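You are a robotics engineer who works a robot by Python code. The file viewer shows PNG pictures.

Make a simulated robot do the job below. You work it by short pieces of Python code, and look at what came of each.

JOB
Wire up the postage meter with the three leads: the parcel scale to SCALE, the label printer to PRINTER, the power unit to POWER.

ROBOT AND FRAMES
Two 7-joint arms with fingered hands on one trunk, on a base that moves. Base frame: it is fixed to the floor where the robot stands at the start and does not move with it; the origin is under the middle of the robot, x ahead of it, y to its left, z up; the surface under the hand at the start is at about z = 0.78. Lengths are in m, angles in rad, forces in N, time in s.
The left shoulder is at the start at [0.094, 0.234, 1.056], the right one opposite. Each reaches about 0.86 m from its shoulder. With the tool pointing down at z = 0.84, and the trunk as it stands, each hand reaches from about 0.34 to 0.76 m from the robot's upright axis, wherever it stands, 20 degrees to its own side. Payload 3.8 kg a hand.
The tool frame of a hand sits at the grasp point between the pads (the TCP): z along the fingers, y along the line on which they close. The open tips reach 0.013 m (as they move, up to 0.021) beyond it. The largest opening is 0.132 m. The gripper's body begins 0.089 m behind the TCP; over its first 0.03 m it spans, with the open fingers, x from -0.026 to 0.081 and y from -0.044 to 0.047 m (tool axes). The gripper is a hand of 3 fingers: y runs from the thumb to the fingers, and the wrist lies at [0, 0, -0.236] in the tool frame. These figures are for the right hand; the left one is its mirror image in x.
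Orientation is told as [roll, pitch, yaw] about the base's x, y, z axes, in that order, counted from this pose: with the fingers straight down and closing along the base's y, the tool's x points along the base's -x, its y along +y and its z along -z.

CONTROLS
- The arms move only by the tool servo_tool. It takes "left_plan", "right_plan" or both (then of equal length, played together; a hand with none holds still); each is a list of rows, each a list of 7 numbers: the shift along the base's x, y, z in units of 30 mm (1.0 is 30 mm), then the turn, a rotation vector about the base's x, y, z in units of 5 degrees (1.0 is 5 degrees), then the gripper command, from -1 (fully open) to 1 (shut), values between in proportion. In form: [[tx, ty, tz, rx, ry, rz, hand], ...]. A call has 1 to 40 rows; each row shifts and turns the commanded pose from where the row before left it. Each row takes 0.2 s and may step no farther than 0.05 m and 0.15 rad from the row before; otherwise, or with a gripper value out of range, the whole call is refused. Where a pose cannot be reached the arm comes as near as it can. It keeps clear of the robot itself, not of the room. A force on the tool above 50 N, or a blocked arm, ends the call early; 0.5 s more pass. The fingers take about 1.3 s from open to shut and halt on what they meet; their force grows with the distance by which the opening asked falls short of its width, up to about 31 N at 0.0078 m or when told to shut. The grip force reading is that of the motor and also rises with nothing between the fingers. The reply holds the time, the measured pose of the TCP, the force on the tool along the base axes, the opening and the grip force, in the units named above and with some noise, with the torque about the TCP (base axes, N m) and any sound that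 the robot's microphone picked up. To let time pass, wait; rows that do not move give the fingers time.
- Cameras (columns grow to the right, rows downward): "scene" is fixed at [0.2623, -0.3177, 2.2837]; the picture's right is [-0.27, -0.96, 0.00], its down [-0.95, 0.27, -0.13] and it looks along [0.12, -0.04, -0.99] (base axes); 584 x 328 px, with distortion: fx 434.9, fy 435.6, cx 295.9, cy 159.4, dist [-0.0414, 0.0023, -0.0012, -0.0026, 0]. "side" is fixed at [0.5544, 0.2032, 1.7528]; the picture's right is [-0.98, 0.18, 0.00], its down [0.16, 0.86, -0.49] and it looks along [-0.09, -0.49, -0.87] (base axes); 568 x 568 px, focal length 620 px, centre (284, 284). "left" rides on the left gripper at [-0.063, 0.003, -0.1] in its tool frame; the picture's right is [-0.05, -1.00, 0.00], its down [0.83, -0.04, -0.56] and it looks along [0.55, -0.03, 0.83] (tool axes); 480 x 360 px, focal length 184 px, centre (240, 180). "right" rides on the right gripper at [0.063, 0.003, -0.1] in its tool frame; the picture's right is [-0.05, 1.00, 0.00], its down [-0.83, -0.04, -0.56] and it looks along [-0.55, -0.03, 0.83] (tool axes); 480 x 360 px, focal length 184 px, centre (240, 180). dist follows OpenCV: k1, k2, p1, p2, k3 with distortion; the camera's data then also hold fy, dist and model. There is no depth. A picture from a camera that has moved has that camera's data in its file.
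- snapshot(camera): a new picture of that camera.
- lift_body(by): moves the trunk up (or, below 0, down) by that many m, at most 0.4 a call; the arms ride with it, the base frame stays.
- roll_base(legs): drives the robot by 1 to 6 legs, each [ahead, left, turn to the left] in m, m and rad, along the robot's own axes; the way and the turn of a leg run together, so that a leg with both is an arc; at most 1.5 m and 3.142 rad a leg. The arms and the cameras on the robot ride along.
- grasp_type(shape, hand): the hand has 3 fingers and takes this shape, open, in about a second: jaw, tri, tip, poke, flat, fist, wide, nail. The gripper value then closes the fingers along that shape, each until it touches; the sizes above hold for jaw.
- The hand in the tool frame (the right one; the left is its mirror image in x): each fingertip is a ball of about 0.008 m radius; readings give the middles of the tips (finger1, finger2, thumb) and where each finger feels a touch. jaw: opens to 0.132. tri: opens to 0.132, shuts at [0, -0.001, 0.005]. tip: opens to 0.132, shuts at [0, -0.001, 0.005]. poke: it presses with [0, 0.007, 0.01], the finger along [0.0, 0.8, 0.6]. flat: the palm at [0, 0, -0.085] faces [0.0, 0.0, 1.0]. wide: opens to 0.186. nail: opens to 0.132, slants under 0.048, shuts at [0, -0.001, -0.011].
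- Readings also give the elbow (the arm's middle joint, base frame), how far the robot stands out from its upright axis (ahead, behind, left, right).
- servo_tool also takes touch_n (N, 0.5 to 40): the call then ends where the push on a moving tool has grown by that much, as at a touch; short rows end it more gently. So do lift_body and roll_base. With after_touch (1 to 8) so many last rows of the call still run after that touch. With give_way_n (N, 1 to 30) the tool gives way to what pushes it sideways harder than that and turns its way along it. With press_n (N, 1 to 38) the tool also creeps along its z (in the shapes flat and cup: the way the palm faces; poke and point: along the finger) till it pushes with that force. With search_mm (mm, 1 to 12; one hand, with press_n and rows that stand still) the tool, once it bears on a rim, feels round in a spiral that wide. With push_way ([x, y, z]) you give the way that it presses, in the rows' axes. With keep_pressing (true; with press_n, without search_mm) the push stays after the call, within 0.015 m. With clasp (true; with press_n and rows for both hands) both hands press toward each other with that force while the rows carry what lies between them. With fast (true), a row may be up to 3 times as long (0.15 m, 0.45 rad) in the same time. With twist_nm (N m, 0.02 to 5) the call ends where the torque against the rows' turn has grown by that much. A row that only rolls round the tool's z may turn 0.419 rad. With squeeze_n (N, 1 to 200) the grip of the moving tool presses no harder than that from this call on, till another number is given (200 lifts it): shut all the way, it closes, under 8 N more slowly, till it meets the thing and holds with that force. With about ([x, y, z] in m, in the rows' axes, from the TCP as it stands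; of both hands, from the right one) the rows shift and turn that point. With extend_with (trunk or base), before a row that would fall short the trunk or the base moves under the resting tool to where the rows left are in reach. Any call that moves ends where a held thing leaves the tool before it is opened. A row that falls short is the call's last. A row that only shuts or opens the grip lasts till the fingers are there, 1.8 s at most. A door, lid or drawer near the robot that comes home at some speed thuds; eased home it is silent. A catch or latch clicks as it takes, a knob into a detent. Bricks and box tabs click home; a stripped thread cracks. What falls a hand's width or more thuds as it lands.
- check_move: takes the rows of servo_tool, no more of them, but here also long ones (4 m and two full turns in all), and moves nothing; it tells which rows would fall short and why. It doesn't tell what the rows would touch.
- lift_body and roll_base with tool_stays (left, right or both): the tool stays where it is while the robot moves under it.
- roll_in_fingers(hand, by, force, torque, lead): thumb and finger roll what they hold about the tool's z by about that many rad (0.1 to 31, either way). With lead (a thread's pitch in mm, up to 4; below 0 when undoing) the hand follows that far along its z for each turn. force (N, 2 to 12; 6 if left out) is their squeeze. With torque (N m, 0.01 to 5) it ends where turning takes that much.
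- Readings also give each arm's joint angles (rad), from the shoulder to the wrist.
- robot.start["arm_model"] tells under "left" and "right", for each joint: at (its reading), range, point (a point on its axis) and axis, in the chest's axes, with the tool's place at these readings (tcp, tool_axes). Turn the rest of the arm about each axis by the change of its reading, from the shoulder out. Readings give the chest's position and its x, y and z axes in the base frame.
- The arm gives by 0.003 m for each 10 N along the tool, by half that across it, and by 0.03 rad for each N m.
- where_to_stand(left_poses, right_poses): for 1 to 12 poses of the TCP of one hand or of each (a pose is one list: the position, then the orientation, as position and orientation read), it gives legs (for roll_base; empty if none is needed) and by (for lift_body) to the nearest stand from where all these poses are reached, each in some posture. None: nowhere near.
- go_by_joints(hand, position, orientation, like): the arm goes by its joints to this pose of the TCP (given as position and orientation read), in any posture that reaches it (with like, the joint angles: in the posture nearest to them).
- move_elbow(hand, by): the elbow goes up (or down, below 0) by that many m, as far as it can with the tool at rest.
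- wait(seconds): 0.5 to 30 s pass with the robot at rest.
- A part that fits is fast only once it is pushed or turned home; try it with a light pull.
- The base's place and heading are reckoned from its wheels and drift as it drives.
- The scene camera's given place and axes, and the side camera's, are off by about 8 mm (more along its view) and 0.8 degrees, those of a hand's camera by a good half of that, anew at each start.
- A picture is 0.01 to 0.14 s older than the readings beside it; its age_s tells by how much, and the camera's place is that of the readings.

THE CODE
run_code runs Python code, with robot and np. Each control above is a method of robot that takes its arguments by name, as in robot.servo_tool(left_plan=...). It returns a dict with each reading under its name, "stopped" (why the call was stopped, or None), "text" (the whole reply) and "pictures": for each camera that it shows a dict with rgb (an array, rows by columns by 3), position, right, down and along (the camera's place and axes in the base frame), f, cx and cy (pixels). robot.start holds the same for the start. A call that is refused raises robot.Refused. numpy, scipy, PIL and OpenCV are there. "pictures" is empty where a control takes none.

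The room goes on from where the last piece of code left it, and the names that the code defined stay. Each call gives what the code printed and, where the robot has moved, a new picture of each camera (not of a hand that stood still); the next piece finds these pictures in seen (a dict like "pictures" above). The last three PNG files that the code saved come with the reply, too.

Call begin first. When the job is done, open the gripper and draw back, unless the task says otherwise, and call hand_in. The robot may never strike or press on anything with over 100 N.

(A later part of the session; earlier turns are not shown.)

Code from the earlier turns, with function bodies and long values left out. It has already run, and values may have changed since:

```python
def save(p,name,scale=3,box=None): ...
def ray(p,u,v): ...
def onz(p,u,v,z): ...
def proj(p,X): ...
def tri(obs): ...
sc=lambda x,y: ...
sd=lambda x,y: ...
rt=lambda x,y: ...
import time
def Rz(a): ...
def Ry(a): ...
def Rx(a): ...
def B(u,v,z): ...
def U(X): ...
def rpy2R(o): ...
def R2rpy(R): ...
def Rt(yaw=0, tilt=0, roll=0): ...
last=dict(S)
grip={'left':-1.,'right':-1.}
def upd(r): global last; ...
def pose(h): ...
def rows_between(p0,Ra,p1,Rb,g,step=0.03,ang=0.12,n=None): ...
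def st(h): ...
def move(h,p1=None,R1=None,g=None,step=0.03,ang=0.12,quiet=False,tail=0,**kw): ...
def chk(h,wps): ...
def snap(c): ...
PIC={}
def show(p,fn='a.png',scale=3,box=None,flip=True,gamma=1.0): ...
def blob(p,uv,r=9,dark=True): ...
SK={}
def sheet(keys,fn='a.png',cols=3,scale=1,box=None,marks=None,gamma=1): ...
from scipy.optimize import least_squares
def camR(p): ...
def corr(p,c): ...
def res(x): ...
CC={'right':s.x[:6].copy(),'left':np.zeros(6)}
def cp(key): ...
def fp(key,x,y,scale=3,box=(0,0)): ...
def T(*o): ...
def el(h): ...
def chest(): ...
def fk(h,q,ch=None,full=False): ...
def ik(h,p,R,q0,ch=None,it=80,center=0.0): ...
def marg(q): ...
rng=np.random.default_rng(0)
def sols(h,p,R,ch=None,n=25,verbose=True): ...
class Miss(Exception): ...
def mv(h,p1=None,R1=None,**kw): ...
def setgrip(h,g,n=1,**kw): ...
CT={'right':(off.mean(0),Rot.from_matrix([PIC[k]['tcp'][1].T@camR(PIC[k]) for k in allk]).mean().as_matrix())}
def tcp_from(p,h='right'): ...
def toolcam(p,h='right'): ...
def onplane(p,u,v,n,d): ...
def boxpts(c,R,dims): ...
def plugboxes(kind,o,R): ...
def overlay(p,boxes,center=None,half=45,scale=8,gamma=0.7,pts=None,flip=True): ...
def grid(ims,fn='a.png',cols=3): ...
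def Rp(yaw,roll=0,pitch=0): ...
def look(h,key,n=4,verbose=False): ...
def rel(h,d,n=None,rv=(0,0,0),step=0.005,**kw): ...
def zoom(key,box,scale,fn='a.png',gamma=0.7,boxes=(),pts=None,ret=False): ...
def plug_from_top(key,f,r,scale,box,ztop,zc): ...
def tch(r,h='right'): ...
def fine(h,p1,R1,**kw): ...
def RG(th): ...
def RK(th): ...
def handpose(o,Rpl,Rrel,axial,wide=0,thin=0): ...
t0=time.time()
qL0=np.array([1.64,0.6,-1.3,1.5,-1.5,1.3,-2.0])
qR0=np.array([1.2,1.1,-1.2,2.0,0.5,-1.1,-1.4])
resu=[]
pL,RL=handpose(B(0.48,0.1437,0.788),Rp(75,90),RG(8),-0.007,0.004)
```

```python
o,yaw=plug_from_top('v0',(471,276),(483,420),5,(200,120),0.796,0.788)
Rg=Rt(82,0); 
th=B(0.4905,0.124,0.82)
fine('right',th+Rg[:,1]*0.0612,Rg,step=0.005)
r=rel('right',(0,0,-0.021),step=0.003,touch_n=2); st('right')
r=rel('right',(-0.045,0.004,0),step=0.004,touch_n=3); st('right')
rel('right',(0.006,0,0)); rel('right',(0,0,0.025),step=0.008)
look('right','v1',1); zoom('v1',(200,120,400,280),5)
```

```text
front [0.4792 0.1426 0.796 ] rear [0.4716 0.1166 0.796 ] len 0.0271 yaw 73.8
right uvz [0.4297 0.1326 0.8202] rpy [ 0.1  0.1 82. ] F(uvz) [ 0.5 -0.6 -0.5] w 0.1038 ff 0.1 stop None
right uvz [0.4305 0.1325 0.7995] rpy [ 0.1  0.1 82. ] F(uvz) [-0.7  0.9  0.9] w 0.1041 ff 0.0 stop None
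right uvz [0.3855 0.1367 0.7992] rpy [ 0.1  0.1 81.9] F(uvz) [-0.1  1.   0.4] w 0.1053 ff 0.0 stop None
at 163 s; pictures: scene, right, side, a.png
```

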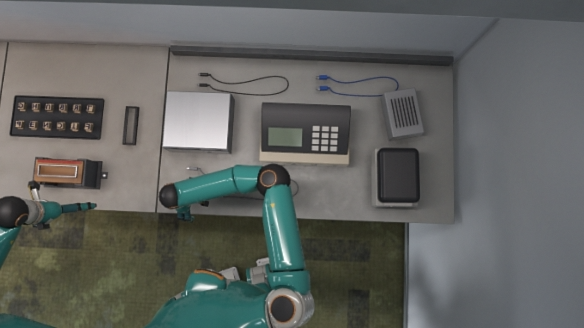

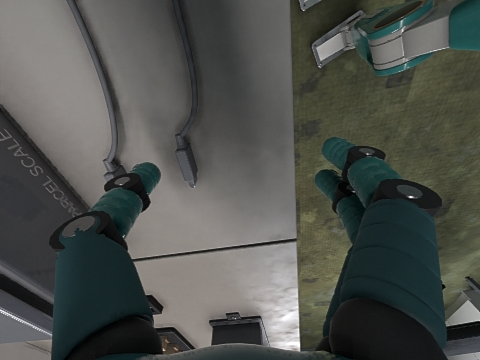

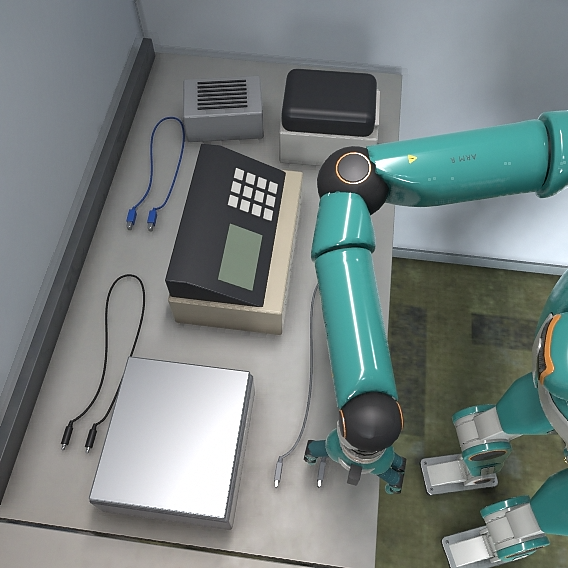

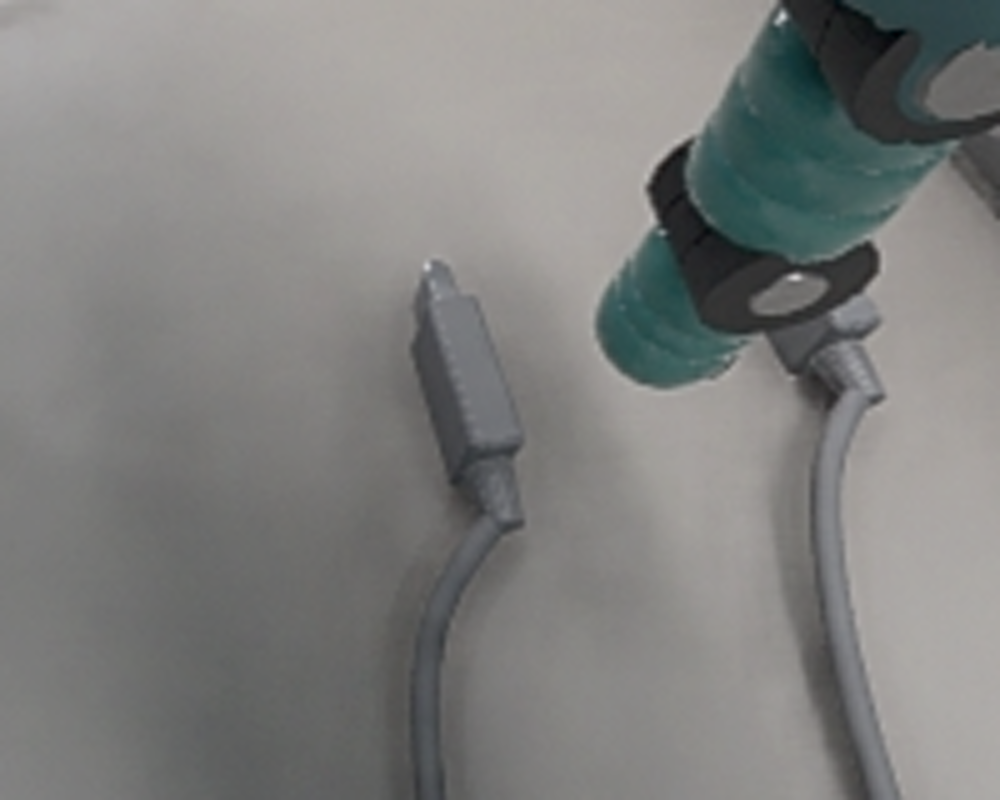

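```python
Rg=Rt(88,0)
th=B(0.523,0.142,0.825)
fine('right',th+Rg[:,1]*0.0612,Rg,step=0.01)
r=rel('right',(0,0,-0.026),step=0.003,touch_n=2); st('right')
r=rel('right',(-0.030,0.0,0),step=0.004,touch_n=3); st('right')
rel('right',(0.005,0,0)); rel('right',(0,0,0.028),step=0.008)
mv('right',B(0.455,0.125,0.825),Rg,step=0.008)
look('right','v2',1); zoom('v2',(170,120,330,250),6)
```

```text
right uvz [0.4611 0.1445 0.8255] rpy [ 0.   0.1 88.2] F(uvz) [0.6 0.3 0.3] w 0.1053 ff 0.0 stop None
right uvz [0.4593 0.1445 0.7985] rpy [ 0.   0.1 88.2] F(uvz) [ 0.5 -0.6  0.4] w 0.1053 ff 0.1 stop None
right uvz [0.4298 0.1461 0.7994] rpy [ 0.   0.1 88.2] F(uvz) [-0.1  0.4  0.9] w 0.1053 ff 0.0 stop None
right uvz [0.4554 0.1255 0.8253] rpy [ 0.1  0.2 87.9] F(uvz) [ 0.   0.2 -0.9] w 0.1053 ff 0.1 stop None
at 173 s; pictures: scene, right, side, a.png
```

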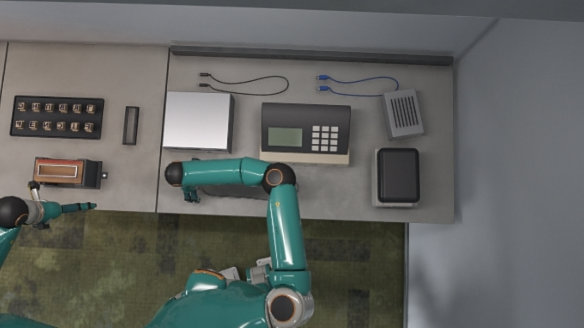

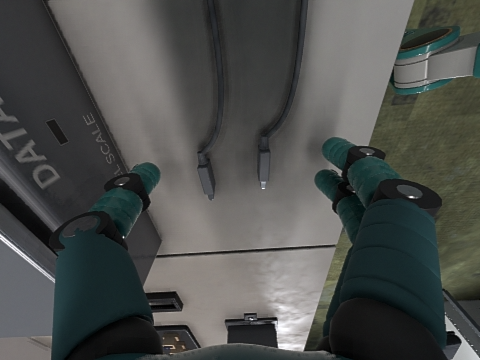

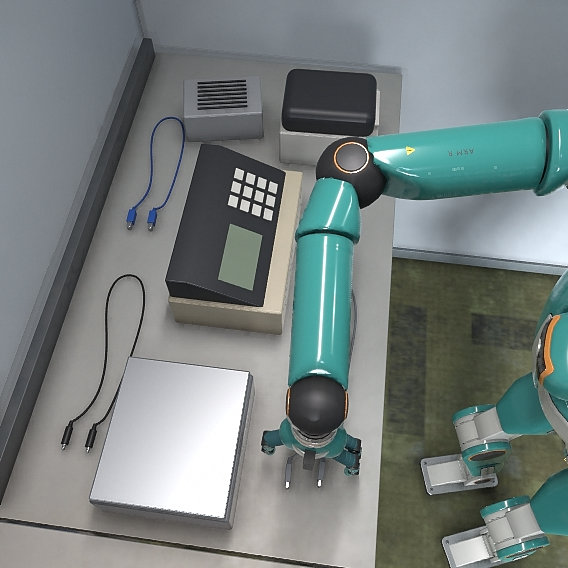

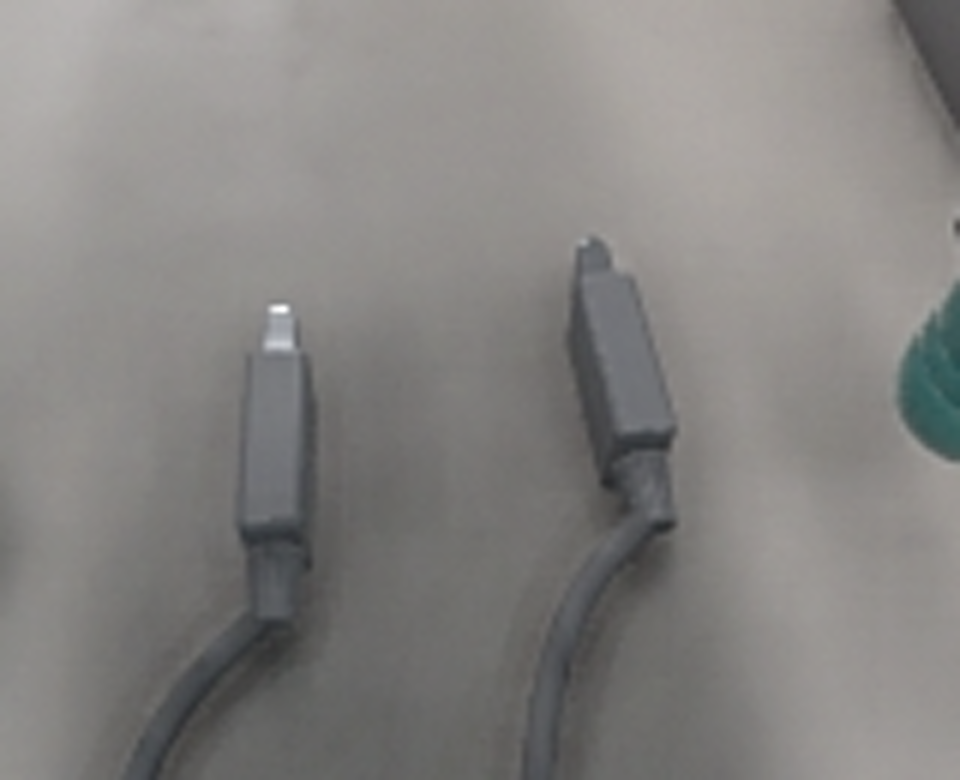

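```python
oN,yN=plug_from_top('v2',(276,353),(271,527),6,(170,120),0.796,0.788)
oF,yF=plug_from_top('v2',(607,277),(644,433),6,(170,120),0.796,0.788)
mv('right',B(0.44,0.08,0.90),Rt(88,0,0))
mv('right',B(0.47,-0.17,0.95),Rt(80,0,0)); el('right')
pL,RL=handpose(oF,Rp(yF,90),RG(8),-0.007,0.005)
print(U(pL))
mv('left',B(0.42,0.27,1.0),Rt(-40,0),g=0.0); el('left')
mv('left',pL+B(-0.02,0,0.09),RL); el('left')
# left camera mount from the readings so far
p=snap('left'); t,R=pose('left'); CT['left']=(np.array([-0.063,0.0035,-0.1003]),R.T@camR(p)); print(R.T@(p['position']-t),CT['left'][1])
M=np.diag([-1.,1,1]); Rm=M@CT['right'][1]@np.diag([-1.,1,1]); print(Rm)
look('left','l0',1)
zoom('l0',(100,80,380,300),4,boxes=plugboxes('grey',oN,Rp(yN,90))+plugboxes('grey',oF,Rp(yF,90)),pts=[PIC['l0']['tcp'][0]+PIC['l0']['tcp'][1]@np.array(f) for f in last['left_fingertips']]+[SK['DATA']])
```

```text
front [0.4346 0.1514 0.796 ] rear [0.4336 0.1244 0.796 ] len 0.027 yaw 87.8
front [0.4838 0.1605 0.796 ] rear [0.4841 0.1338 0.796 ] len 0.0267 yaw 90.5
right uvz [0.4404 0.0774 0.8994] rpy [-0.2 -0.2 88.4] F(uvz) [0.4 0.5 1.1] w 0.1053 ff 0.1 stop None
right uvz [ 0.4701 -0.1692  0.9498] rpy [ 0.1 -0.2 80.1] F(uvz) [ 0.2 -0.5  0.5] w 0.1053 ff 0.0 stop None
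right elbow [ 0.3404 -0.4368  1.2303] [1.6, 1.59, -1.321, 2.14, 1.721, -1.401, -1.745]
[0.4839 0.1542 0.798 ]
left uvz [0.4229 0.2682 1.0014] rpy [ -0.3   0.4 -40.2] F(uvz) [ 0.1 -0.7  0.2] w 0.0658 ff 0.0 stop None
  OFF by 0.0037 0.01
left elbow [0.2062 0.4647 1.1944] [1.719, 0.934, -1.121, 1.703, -1.473, 1.71, -1.433]
left uvz [0.4628 0.1533 0.8865] rpy [  0.3  -8.3 -89.5] F(uvz) [-0.  -0.5  0.2] w 0.0658 ff 0.2 stop None
left elbow [0.2542 0.4032 1.1225] [1.604, 0.632, -1.206, 1.527, -1.613, 1.456, -2.234]
[-0.0602  0.0023 -0.1007] [[-0.0505  0.8311  0.554 ]
 [-0.9987 -0.0427 -0.0269]
 [ 0.0013 -0.5546  0.8321]]
[[-0.0516  0.8307  0.5544]
 [-0.9987 -0.0428 -0.0289]
 [-0.0003 -0.5551  0.8318]]
at 181 s; pictures: scene, right, left, side, a.png
```

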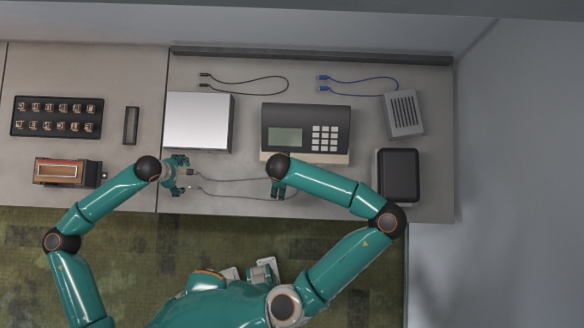

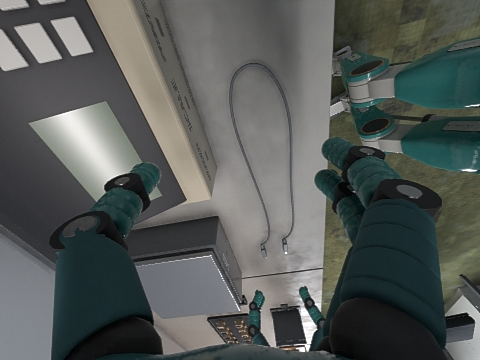

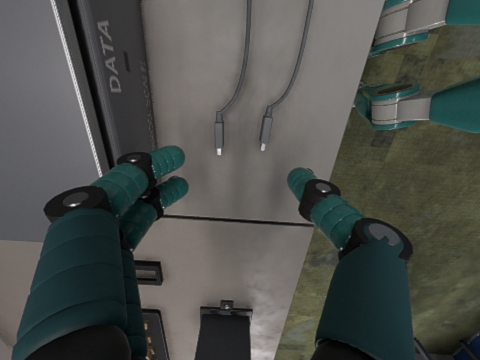

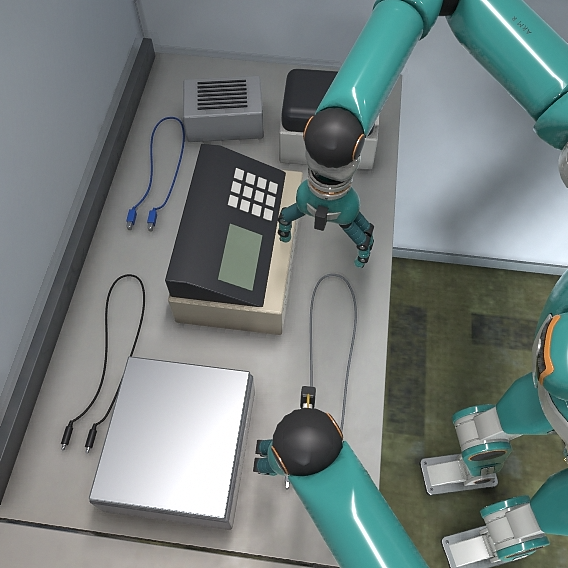

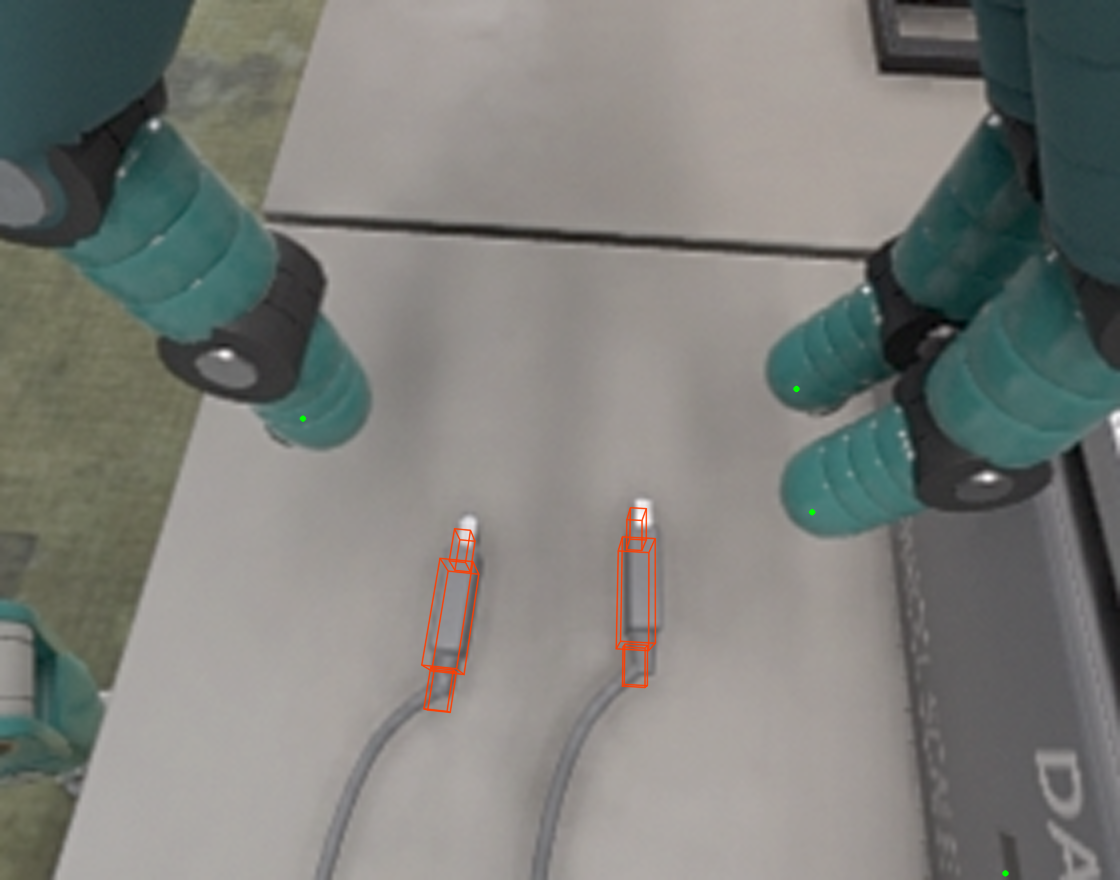

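```python
CT['left']=(np.array([-0.063,0.0035,-0.1004]),Rm)
look('left','l0',1)
setgrip('left',0.62,2)
fine('left',pL+B(0,0,0.025),RL,step=0.01)
look('left','l1',1)
a=zoom('l0',(200,190,300,290),7,ret=True); b=zoom('l1',(190,150,290,250),7,ret=True); grid([a,b],'a.png',2)
```

```text
left uvz [0.484  0.1558 0.8225] rpy [ -0.3  -7.8 -89.3] F(uvz) [-0.1 -0.3 -0.8] w 0.0239 ff 0.0 stop None
at 185 s; pictures: scene, left, side, a.png
```

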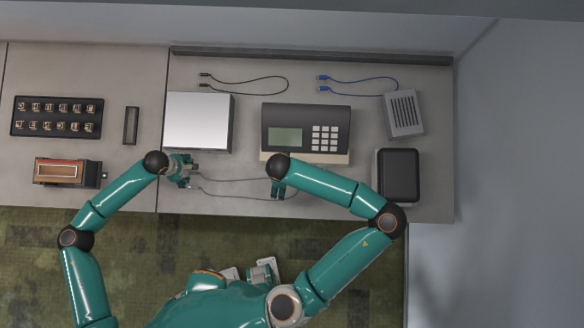

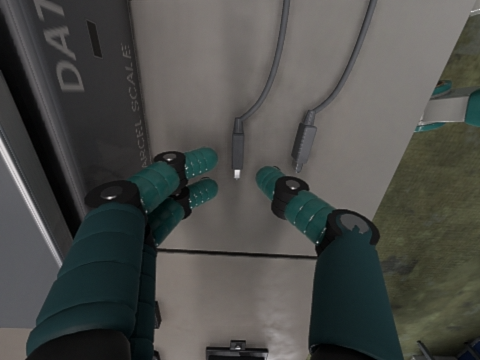

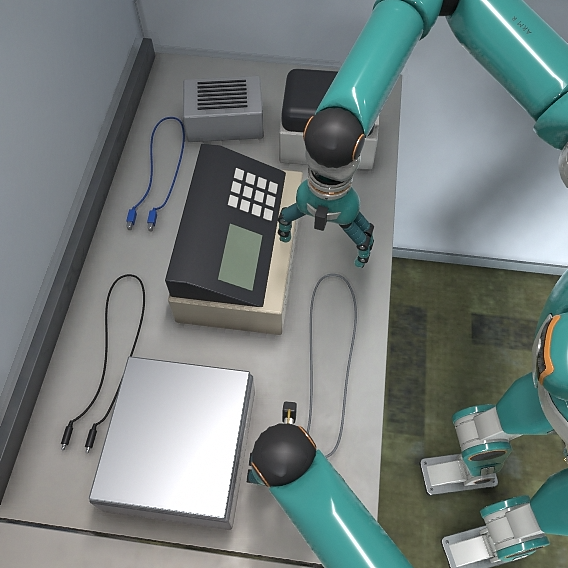

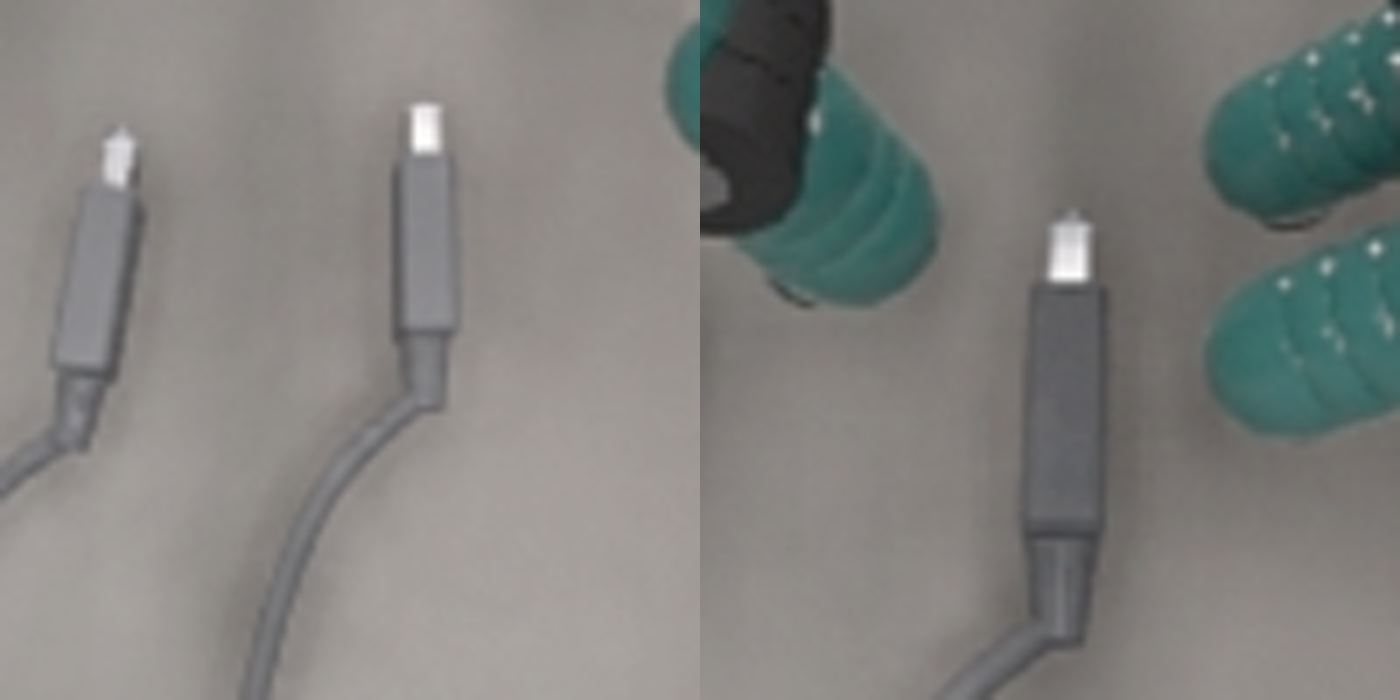

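```python
def top(o,y,back): 
    X=o-Rp(y)[:,0]*back; X[2]=0.796; return X
def raw(x,y,s,b): return 480-(b[0]+x/s),360-(b[1]+y/s)
t1,R1=PIC['l1']['tcp']; tips=PIC['l1']['tips']
ob=[('l0',top(oN,yN,0),raw(107,188,7,(200,190)),1),('l0',top(oN,yN,0.027),raw(79,366,7,(200,190)),1),('l0',top(oF,yF,0),raw(427,154,7,(200,190)),1),('l0',top(oF,yF,0.027),raw(428,329,7,(200,190)),1),
('l1',top(oF,yF,0),raw(369,285,7,(190,150)),1),('l1',top(oF,yF,0.027),raw(364,526,7,(190,150)),1),('l1',SK['DATA'],(94.5,40),1),
('l1',t1+R1@(tips[1]+[0,0,0.001]),raw(568,158,7,(190,150)),0.7),('l1',t1+R1@(tips[0]+[0,0,0.001]),raw(585,362,7,(190,150)),0.7),('l1',t1+R1@(tips[2]+[0,0,0.001]),raw(165,230,7,(190,150)),0.7)]
def res(c): return np.r_[np.concatenate([(proj(corr(PIC[k],c),X)[0]-uv)*w for k,X,uv,w in ob]),c[:3]/0.004,c[3:]/0.008]
s=least_squares(res,np.zeros(6),x_scale=0.001); print(s.x,s.fun.round(1)); CC['left']=s.x
o2,y2=plug_from_top('l1',(369,285),(364,526),7,(190,150),0.796,0.788)
r=rel('left',U(pL-pose('left')[0]),step=0.003,touch_n=2); st('left'); tch(r,'left')
r=setgrip('left',1.0,3,squeeze_n=12); r=upd(robot.wait(seconds=1.0)); tch(r,'left'); st('left')
r=rel('left',(0,0,0.015),step=0.004); tch(r,'left')
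look('left','l2',1); zoom('l2',(180,120,300,240),7)
```

```text
[ 0.0021 -0.0021  0.0021  0.0077  0.0014 -0.0119] [-0.5 -0.  -0.  -0.8 -0.8  0.1 -0.2 -0.6 -0.4  0.2  1.2 -0.6 -0.2  1.1 -1.1 -0.2 -0.2 -0.5  2.   0.2  0.5 -0.5  0.5  1.   0.2 -1.5]
front [0.4836 0.1604 0.796 ] rear [0.4849 0.134  0.796 ] len 0.0264 yaw 92.8
left uvz [0.4824 0.1543 0.7994] rpy [ -0.2  -7.9 -89.3] F(uvz) [-1. -0.  0.] w 0.0239 ff 0.1 stop None
tips [[-0.0113, 0.0198, 0.0046], [0.0117, 0.02, 0.0052], [0.0003, -0.0214, 0.0041]] touch None w 0.0239 ff 0.1
tips [[-0.0119, 0.0101, 0.0045], [0.0124, 0.0099, 0.006], [0.0007, -0.0095, 0.0041]] touch [[-0.011, 0.0048, 0.0046], [0.0114, 0.0037, 0.0054], [-0.0003, -0.0041, 0.0039]] w 0.0043 ff 11.7
left uvz [0.4824 0.1543 0.7994] rpy [ -0.2  -7.9 -89.3] F(uvz) [ 0.3 -1.   0.5] w 0.0043 ff 11.7 stop None
tips [[-0.0119, 0.0101, 0.0045], [0.0124, 0.0099, 0.006], [0.0007, -0.0095, 0.0041]] touch [[-0.0116, 0.0047, 0.005], [0.0114, 0.0045, 0.0044], [-0.0007, -0.0044, 0.0043]] w 0.0043 ff 12.4
at 192 s; pictures: scene, left, side, a.png
```

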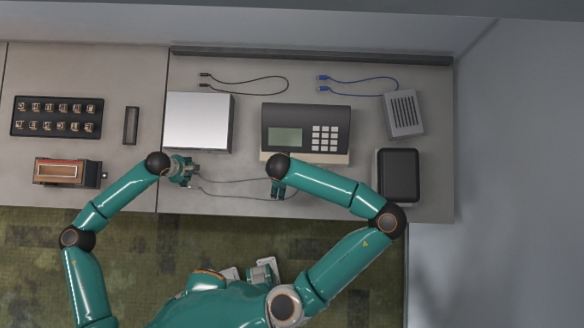

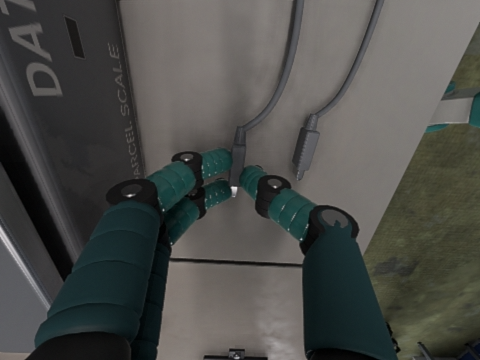

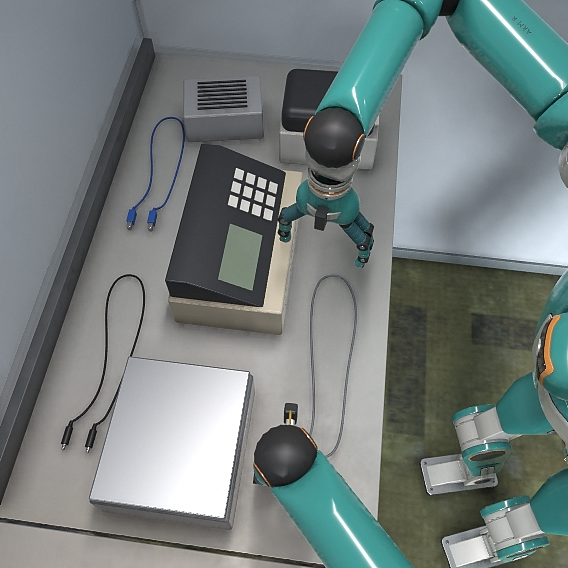

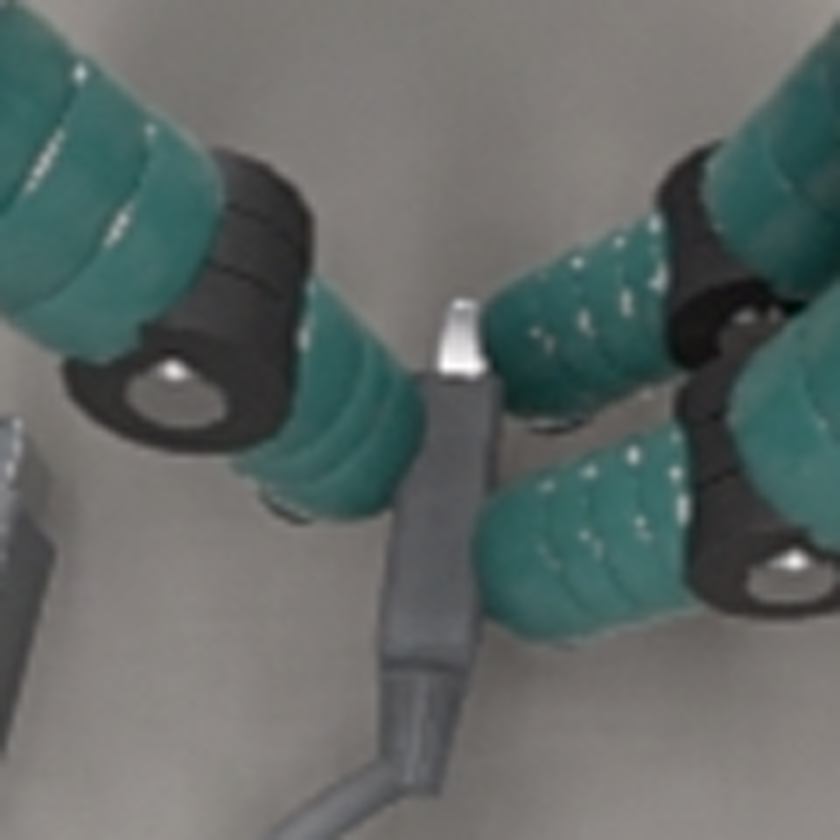

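```python
oH=B(0.50,0.15,0.93); RH=Rp(130,90+18,15)
pLh,RLh=handpose(oH,RH,RG(8),-0.007,0.005)
pRh,RRh=handpose(oH,RH,RK(12),-0.0215)
mv('left',pose('left')[0]+B(-0.01,0,0.085),None,step=0.02)
mv('left',pLh,RLh,step=0.02,ang=0.08); el('left'); tch(last,'left')
setgrip('right',0.45,1)
chk('right',[(B(0.46,-0.08,0.96),Rt(100,10,-30)),(pRh-RRh[:,2]*0.08,RRh),(pRh-RRh[:,2]*0.04,RRh),(pRh-RRh[:,2]*0.02,RRh),(pRh,RRh)])
```

```text
left uvz [0.4721 0.1541 0.9004] rpy [ -0.2  -7.9 -89.3] F(uvz) [-0.8 -0.4 -1. ] w 0.0043 ff 11.6 stop None
left uvz [0.5063 0.1485 0.9406] rpy [-18.4 -22.6 -47.5] F(uvz) [ 0.3 -0.1 -0.3] w 0.0043 ff 12.1 stop None
left elbow [0.2469 0.4185 1.1148] [1.555, 0.654, -1.025, 1.318, -1.367, 1.381, -1.852]
tips [[-0.0119, 0.0101, 0.0045], [0.0124, 0.0099, 0.006], [0.0007, -0.0095, 0.0041]] touch [[-0.0107, 0.005, 0.0056], [0.0113, 0.0045, 0.0055], [-0.0002, -0.0046, 0.0043]] w 0.0043 ff 12.1
right hand would fall short: row 2, 3, 4, 5, 6 (row 2: joint 4 at its end (1 is at the shoulder); short by 0.005 m and 0.035 rad; another posture of the arm reaches the last pose; with extend_with the robot looks for a place from which the rows are in reach)
right fingertips at the last pose, as now bent (base frame): [[0.531, -0.048, 0.917], [0.518, -0.029, 0.912], [0.532, -0.023, 0.959]]
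at 198 s; pictures: scene, right, left, side
```

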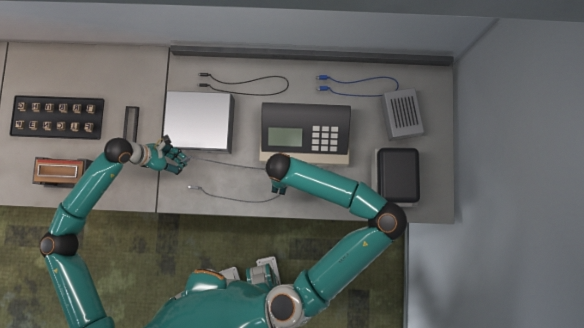

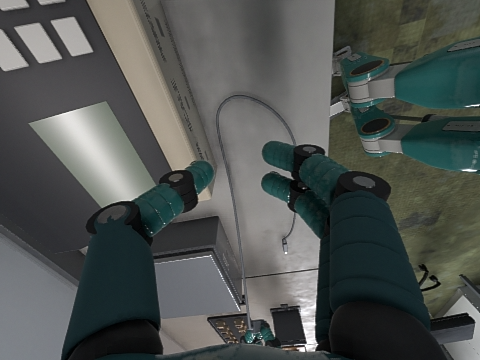

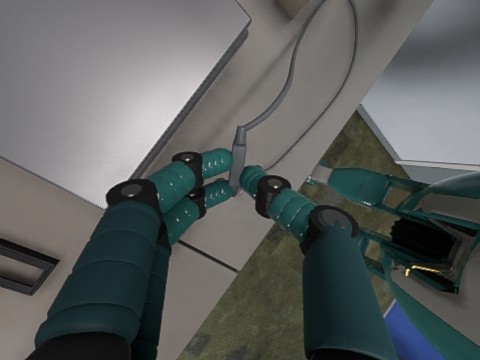

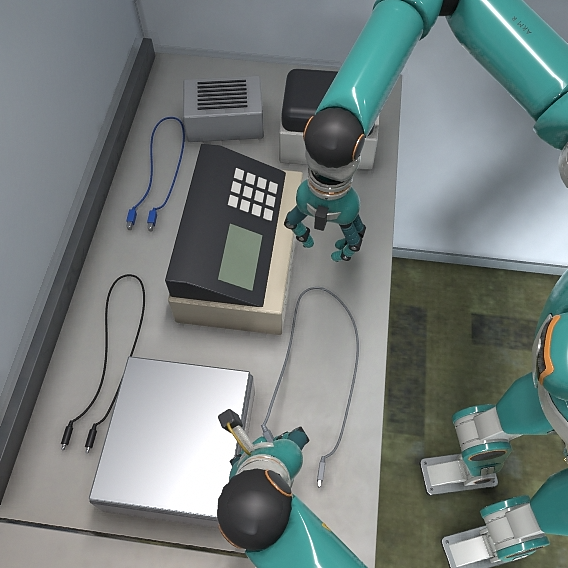

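```python
def ok(h,wps):
    p0,Ra=pose(h); rows=[]
    for p1,R1 in wps:
        rows+=rows_between(p0,Ra,p1,R1,grip[h],0.05,0.2); p0,Ra=np.array(p1),R1
    return robot.check_move(**{h+'_plan':rows})['text'].split('\n')[0]
for (u,v,z,yaw,al,pit) in [(0.55,0.17,0.94,135,15,15),(0.54,0.20,0.93,135,15,15),(0.53,0.17,0.93,145,20,10),(0.52,0.16,0.93,165,20,10)]:
    o=B(u,v,z); Rpl=Rp(yaw,90+al,pit)
    a=handpose(o,Rpl,RG(8),-0.007,0.005); b=handpose(o,Rpl,RK(12),-0.0215)
    qL,eL,_=ik('left',*a,last['left_joint angles'],it=60,center=0.3); qR,eR,_=ik('right',*b,qR0,it=60,center=0.3); qS,eS,_=ik('right',b[0]-b[1][:,2]*0.06,b[1],qR,it=60)
    print((u,v,z,yaw,al,pit),qL.round(2),qR.round(2),qS.round(2))
    print('  L',ok('left',[a])); print('  R',ok('right',[(B(0.48,0.02,0.92),Rt(110,5,-20)),(b[0]-b[1][:,2]*0.06,b[1]),b]))
```

```text
(0.55, 0.17, 0.94, 135, 15, 15) [ 1.72  0.64 -1.25  1.11 -1.22  1.27 -1.92] [ 1.4   1.01 -1.44  2.01 -0.15 -0.7  -1.7 ] [ 1.36  1.17 -1.43  2.22 -0.17 -0.75 -1.7 ]
  L every row is in reach
  R every row is in reach
(0.54, 0.2, 0.93, 135, 15, 15) [ 1.68  0.71 -1.24  1.16 -1.22  1.27 -1.95] [ 1.41  0.91 -1.45  1.96 -0.15 -0.75 -1.71] [ 1.38  1.06 -1.45  2.19 -0.17 -0.83 -1.71]
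  L every row is in reach
  R every row is in reach
(0.53, 0.17, 0.93, 145, 20, 10) [ 1.72  0.67 -1.29  1.17 -1.19  1.26 -1.71] [ 1.45  1.06 -1.49  1.97 -0.07 -0.43 -1.68] [ 1.42  1.25 -1.47  2.16 -0.08 -0.44 -1.67]
  L every row is in reach
  R every row is in reach
(0.52, 0.16, 0.93, 165, 20, 10) [ 1.69  0.77 -1.28  1.45 -1.38  1.1  -1.16] [ 1.44  1.09 -1.45  1.75 -0.32  0.14 -1.55] [ 1.39  1.26 -1.39  1.87 -0.31  0.21 -1.56]
  L every row is in reach
  R every row is in reach
at 198 s; pictures: scene, side
```

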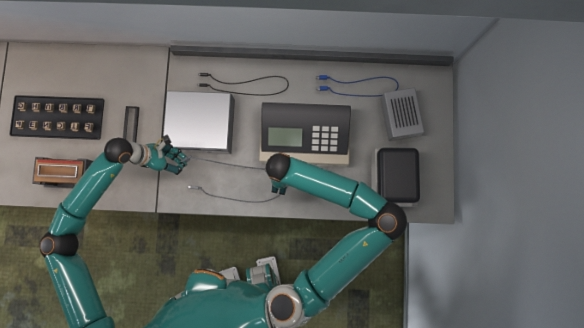

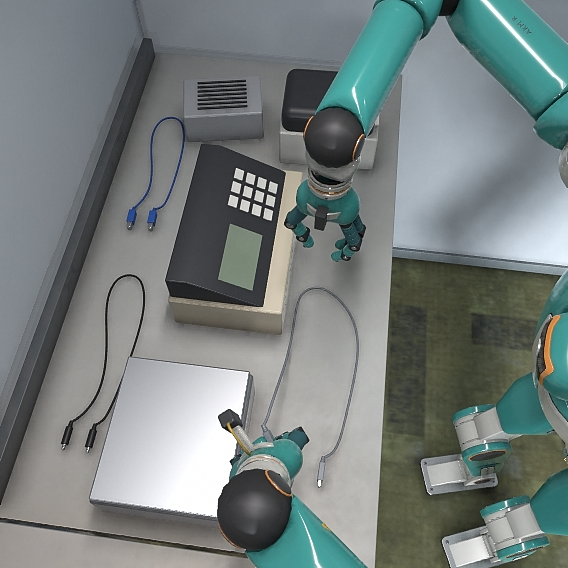

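```python
oH=B(0.53,0.17,0.93); RH=Rp(142,90+18,10)
pLh,RLh=handpose(oH,RH,RG(8),-0.007,0.005)
pRh,RRh=handpose(oH,RH,RK(12),-0.0215)
mv('left',pLh,RLh,step=0.015,ang=0.06); el('left')
mv('right',B(0.47,0.0,0.94),Rt(110,5,-20)); el('right')
mv('right',pRh-RRh[:,2]*0.06,RRh,step=0.015,ang=0.08); el('right')
look('right','h0',1); look('left','hl0',1)
a=zoom('h0',(160,90,320,230),5,ret=True,boxes=plugboxes('grey',oH,RH)); b=zoom('hl0',(160,110,320,250),5,ret=True,boxes=plugboxes('grey',oH,RH)); grid([a,b],'a.png',2)
```

```text
left uvz [0.536  0.1701 0.9389] rpy [-18.7 -17.4 -35.2] F(uvz) [0.3 0.2 0.1] w 0.004 ff 11.6 stop None
left elbow [0.2542 0.4029 1.1289] [1.609, 0.621, -1.059, 1.182, -1.396, 1.396, -1.698]
right uvz [0.4693 0.0012 0.9389] rpy [-20.1  -5.2 109.4] F(uvz) [-0.  -0.3 -0.6] w 0.0346 ff 0.0 stop None
right elbow [ 0.4164 -0.3391  1.2003] [1.667, 1.201, -1.344, 2.248, 1.267, -1.288, -1.665]
right uvz [0.5165 0.1026 0.9573] rpy [-70.    6.6 153.7] F(uvz) [ 0.8 -0.4  0.2] w 0.0347 ff 0.0 stop None
right elbow [ 0.3902 -0.379   1.1139] [1.232, 1.208, -1.278, 2.196, -0.003, -0.529, -1.848]
at 205 s; pictures: scene, right, left, side, a.png
```

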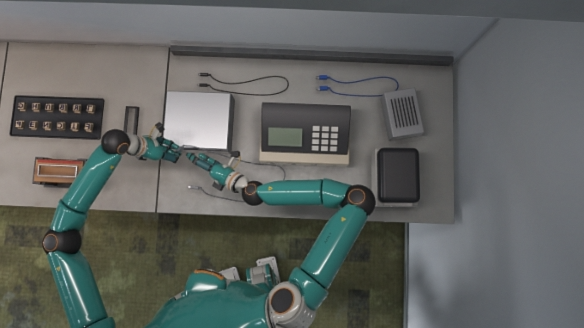

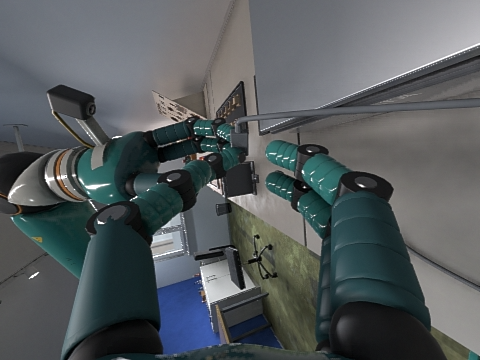

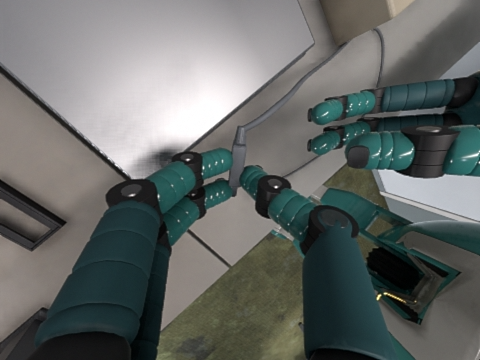

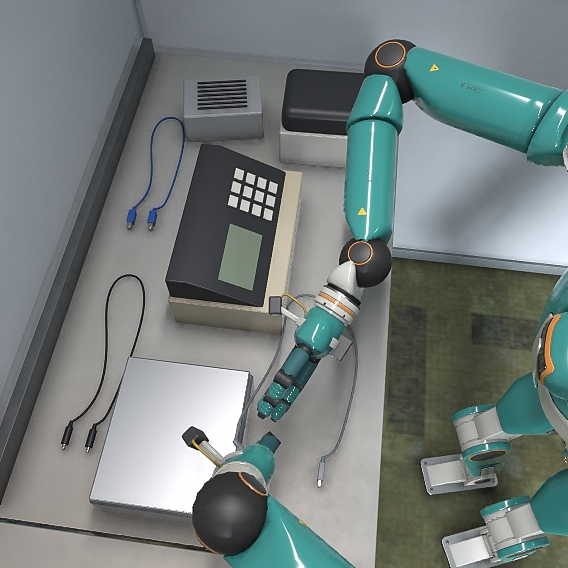

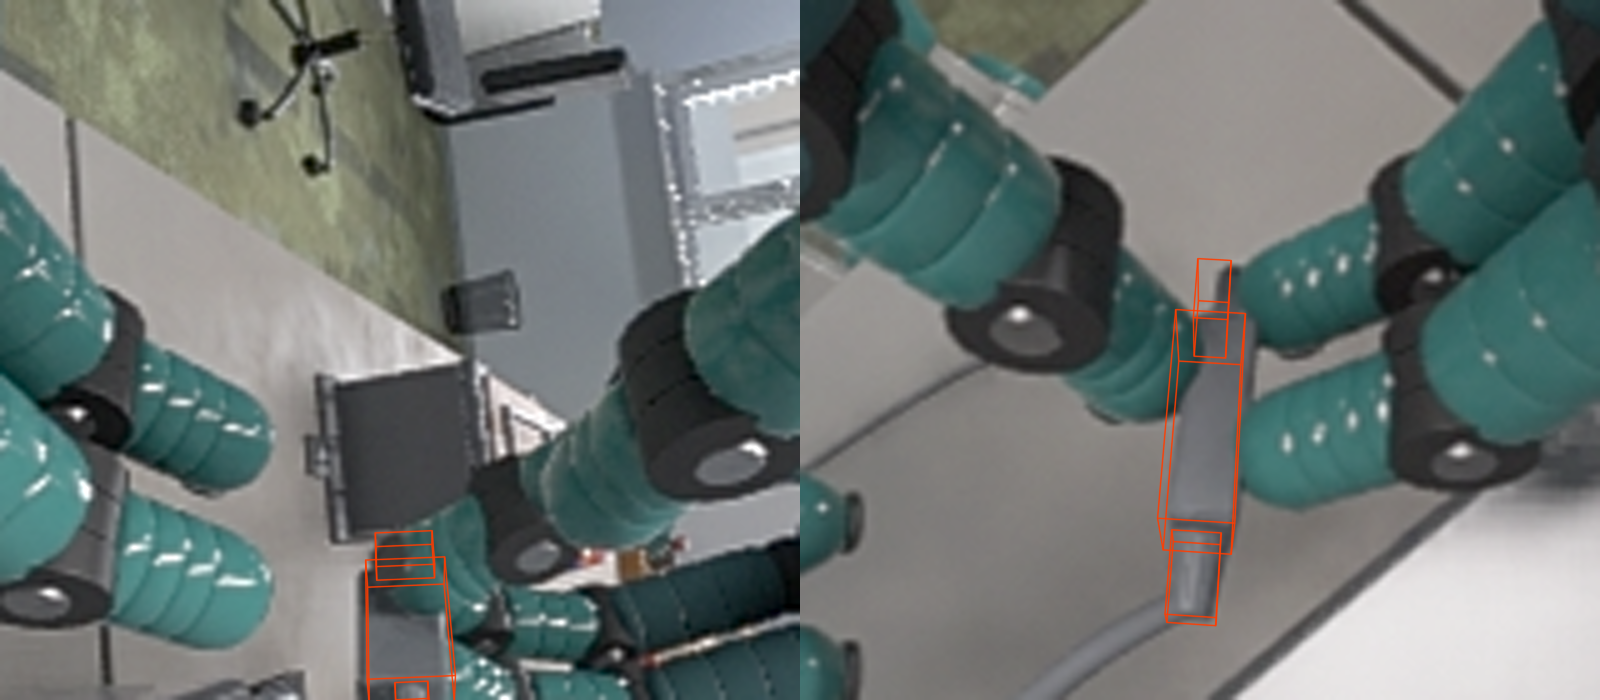

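```python
RH2=RH@Ry(np.radians(-3.5)); oH2=oH+RH@np.array([-0.0003,-0.0005,0.0017])
pRh,RRh=handpose(oH2,RH2,RK(12),-0.021,0,0.0005)
fine('right',pRh-RRh[:,2]*0.025,RRh,step=0.005,touch_n=3)
look('right','h1',1); look('left','hl1',1)
a=zoom('h1',(170,120,310,260),5,ret=True,boxes=plugboxes('grey',oH2,RH2)); b=zoom('hl1',(140,120,280,260),5,ret=True,boxes=plugboxes('grey',oH2,RH2)); grid([a,b],'a.png',2)
```

```text
right uvz [0.5321 0.1329 0.9428] rpy [-70.6   7.1 150.2] F(uvz) [0.1 0.3 0. ] w 0.0347 ff 0.1 stop None
at 208 s; pictures: scene, right, side, a.png
```

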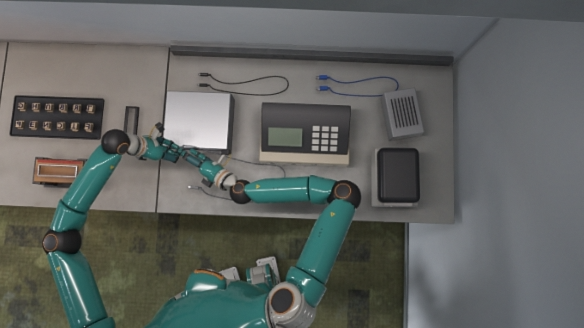

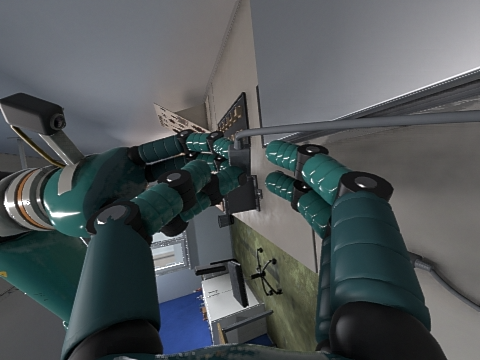

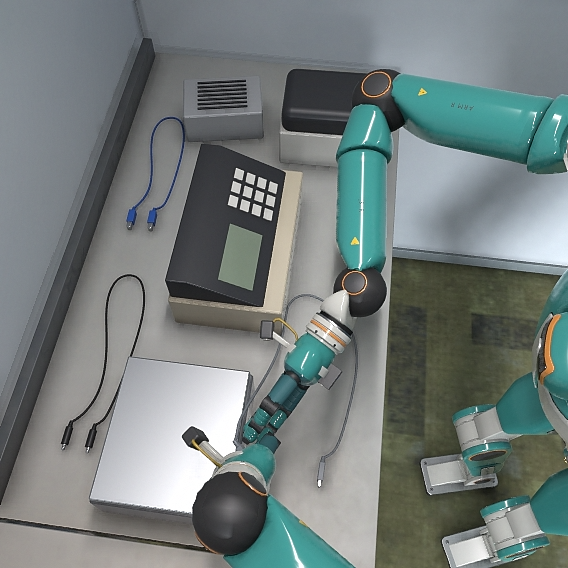

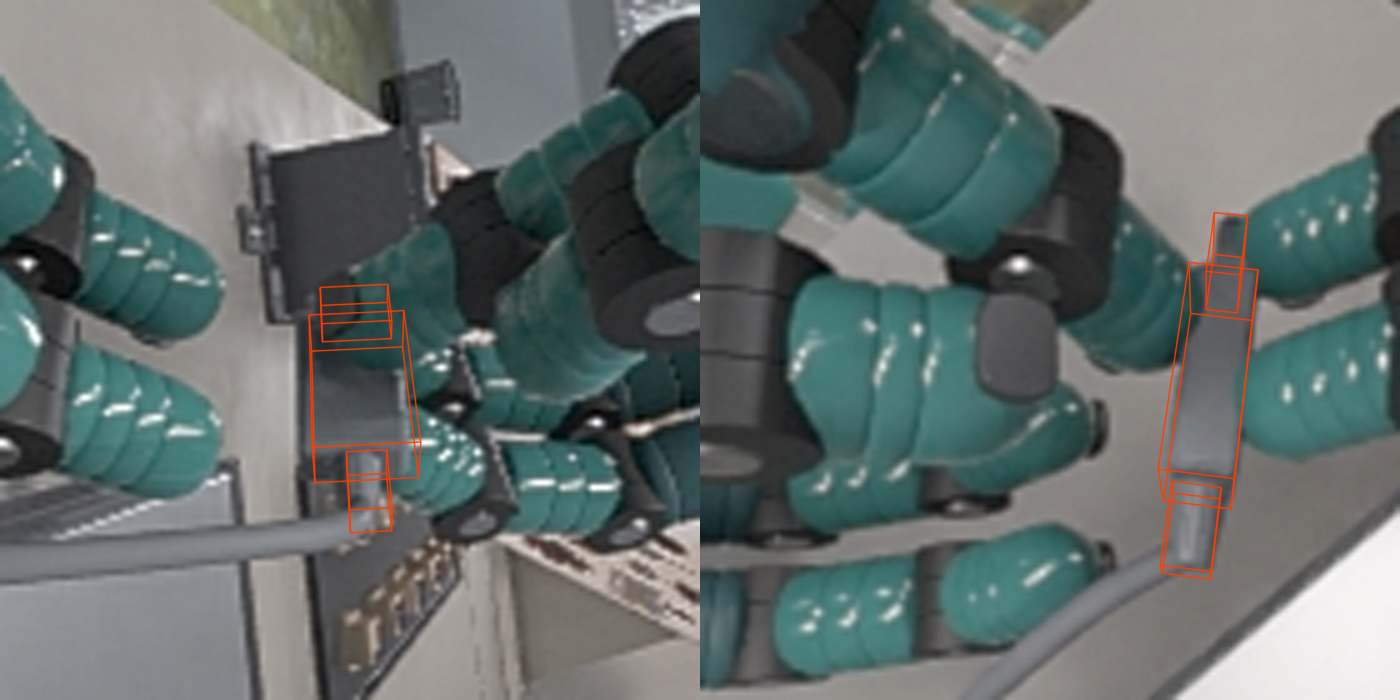

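```python
oH2=oH2+RH2@np.array([0,-0.0013,0.0003])
pRh,RRh=handpose(oH2,RH2,RK(12),-0.021,0,0.0005)
r=move('right',pRh,RRh,step=0.003,touch_n=2); tch(r); tch(r,'left')
look('right','h2',1); look('left','hl2',1)
p,R=pose('right'); print('tips in plug frame',[(RH2.T@(p+R@np.array(f)-oH2)).round(4) for f in last['right_fingertips']])
a=zoom('h2',(170,110,310,250),5,ret=True,boxes=plugboxes('grey',oH2,RH2)); b=zoom('hl2',(160,120,300,260),5,ret=True,boxes=plugboxes('grey',oH2,RH2)); grid([a,b],'a.png',2)
```

```text
right uvz [0.5454 0.1546 0.9329] rpy [-71.    7.7 149.7] F(uvz) [-0.1  0.9 -0.4] w 0.0347 ff 0.1 stop None
tips [[0.0117, 0.0264, 0.0054], [-0.0123, 0.0258, 0.0048], [0.0007, -0.0268, 0.0033]] touch None w 0.0347 ff 0.1
tips [[-0.0119, 0.0101, 0.0045], [0.0124, 0.0099, 0.006], [0.0007, -0.0095, 0.0041]] touch [[-0.011, 0.0055, 0.0054], [0.0113, 0.0042, 0.0051], [-0.0002, -0.0038, 0.0043]] w 0.004 ff 11.6
tips in plug frame [array([-0.0324, -0.0262,  0.0047]), array([-0.009 , -0.0257, -0.0007]), array([-0.0219,  0.0269,  0.0002])]
at 212 s; pictures: scene, right, side, a.png
```

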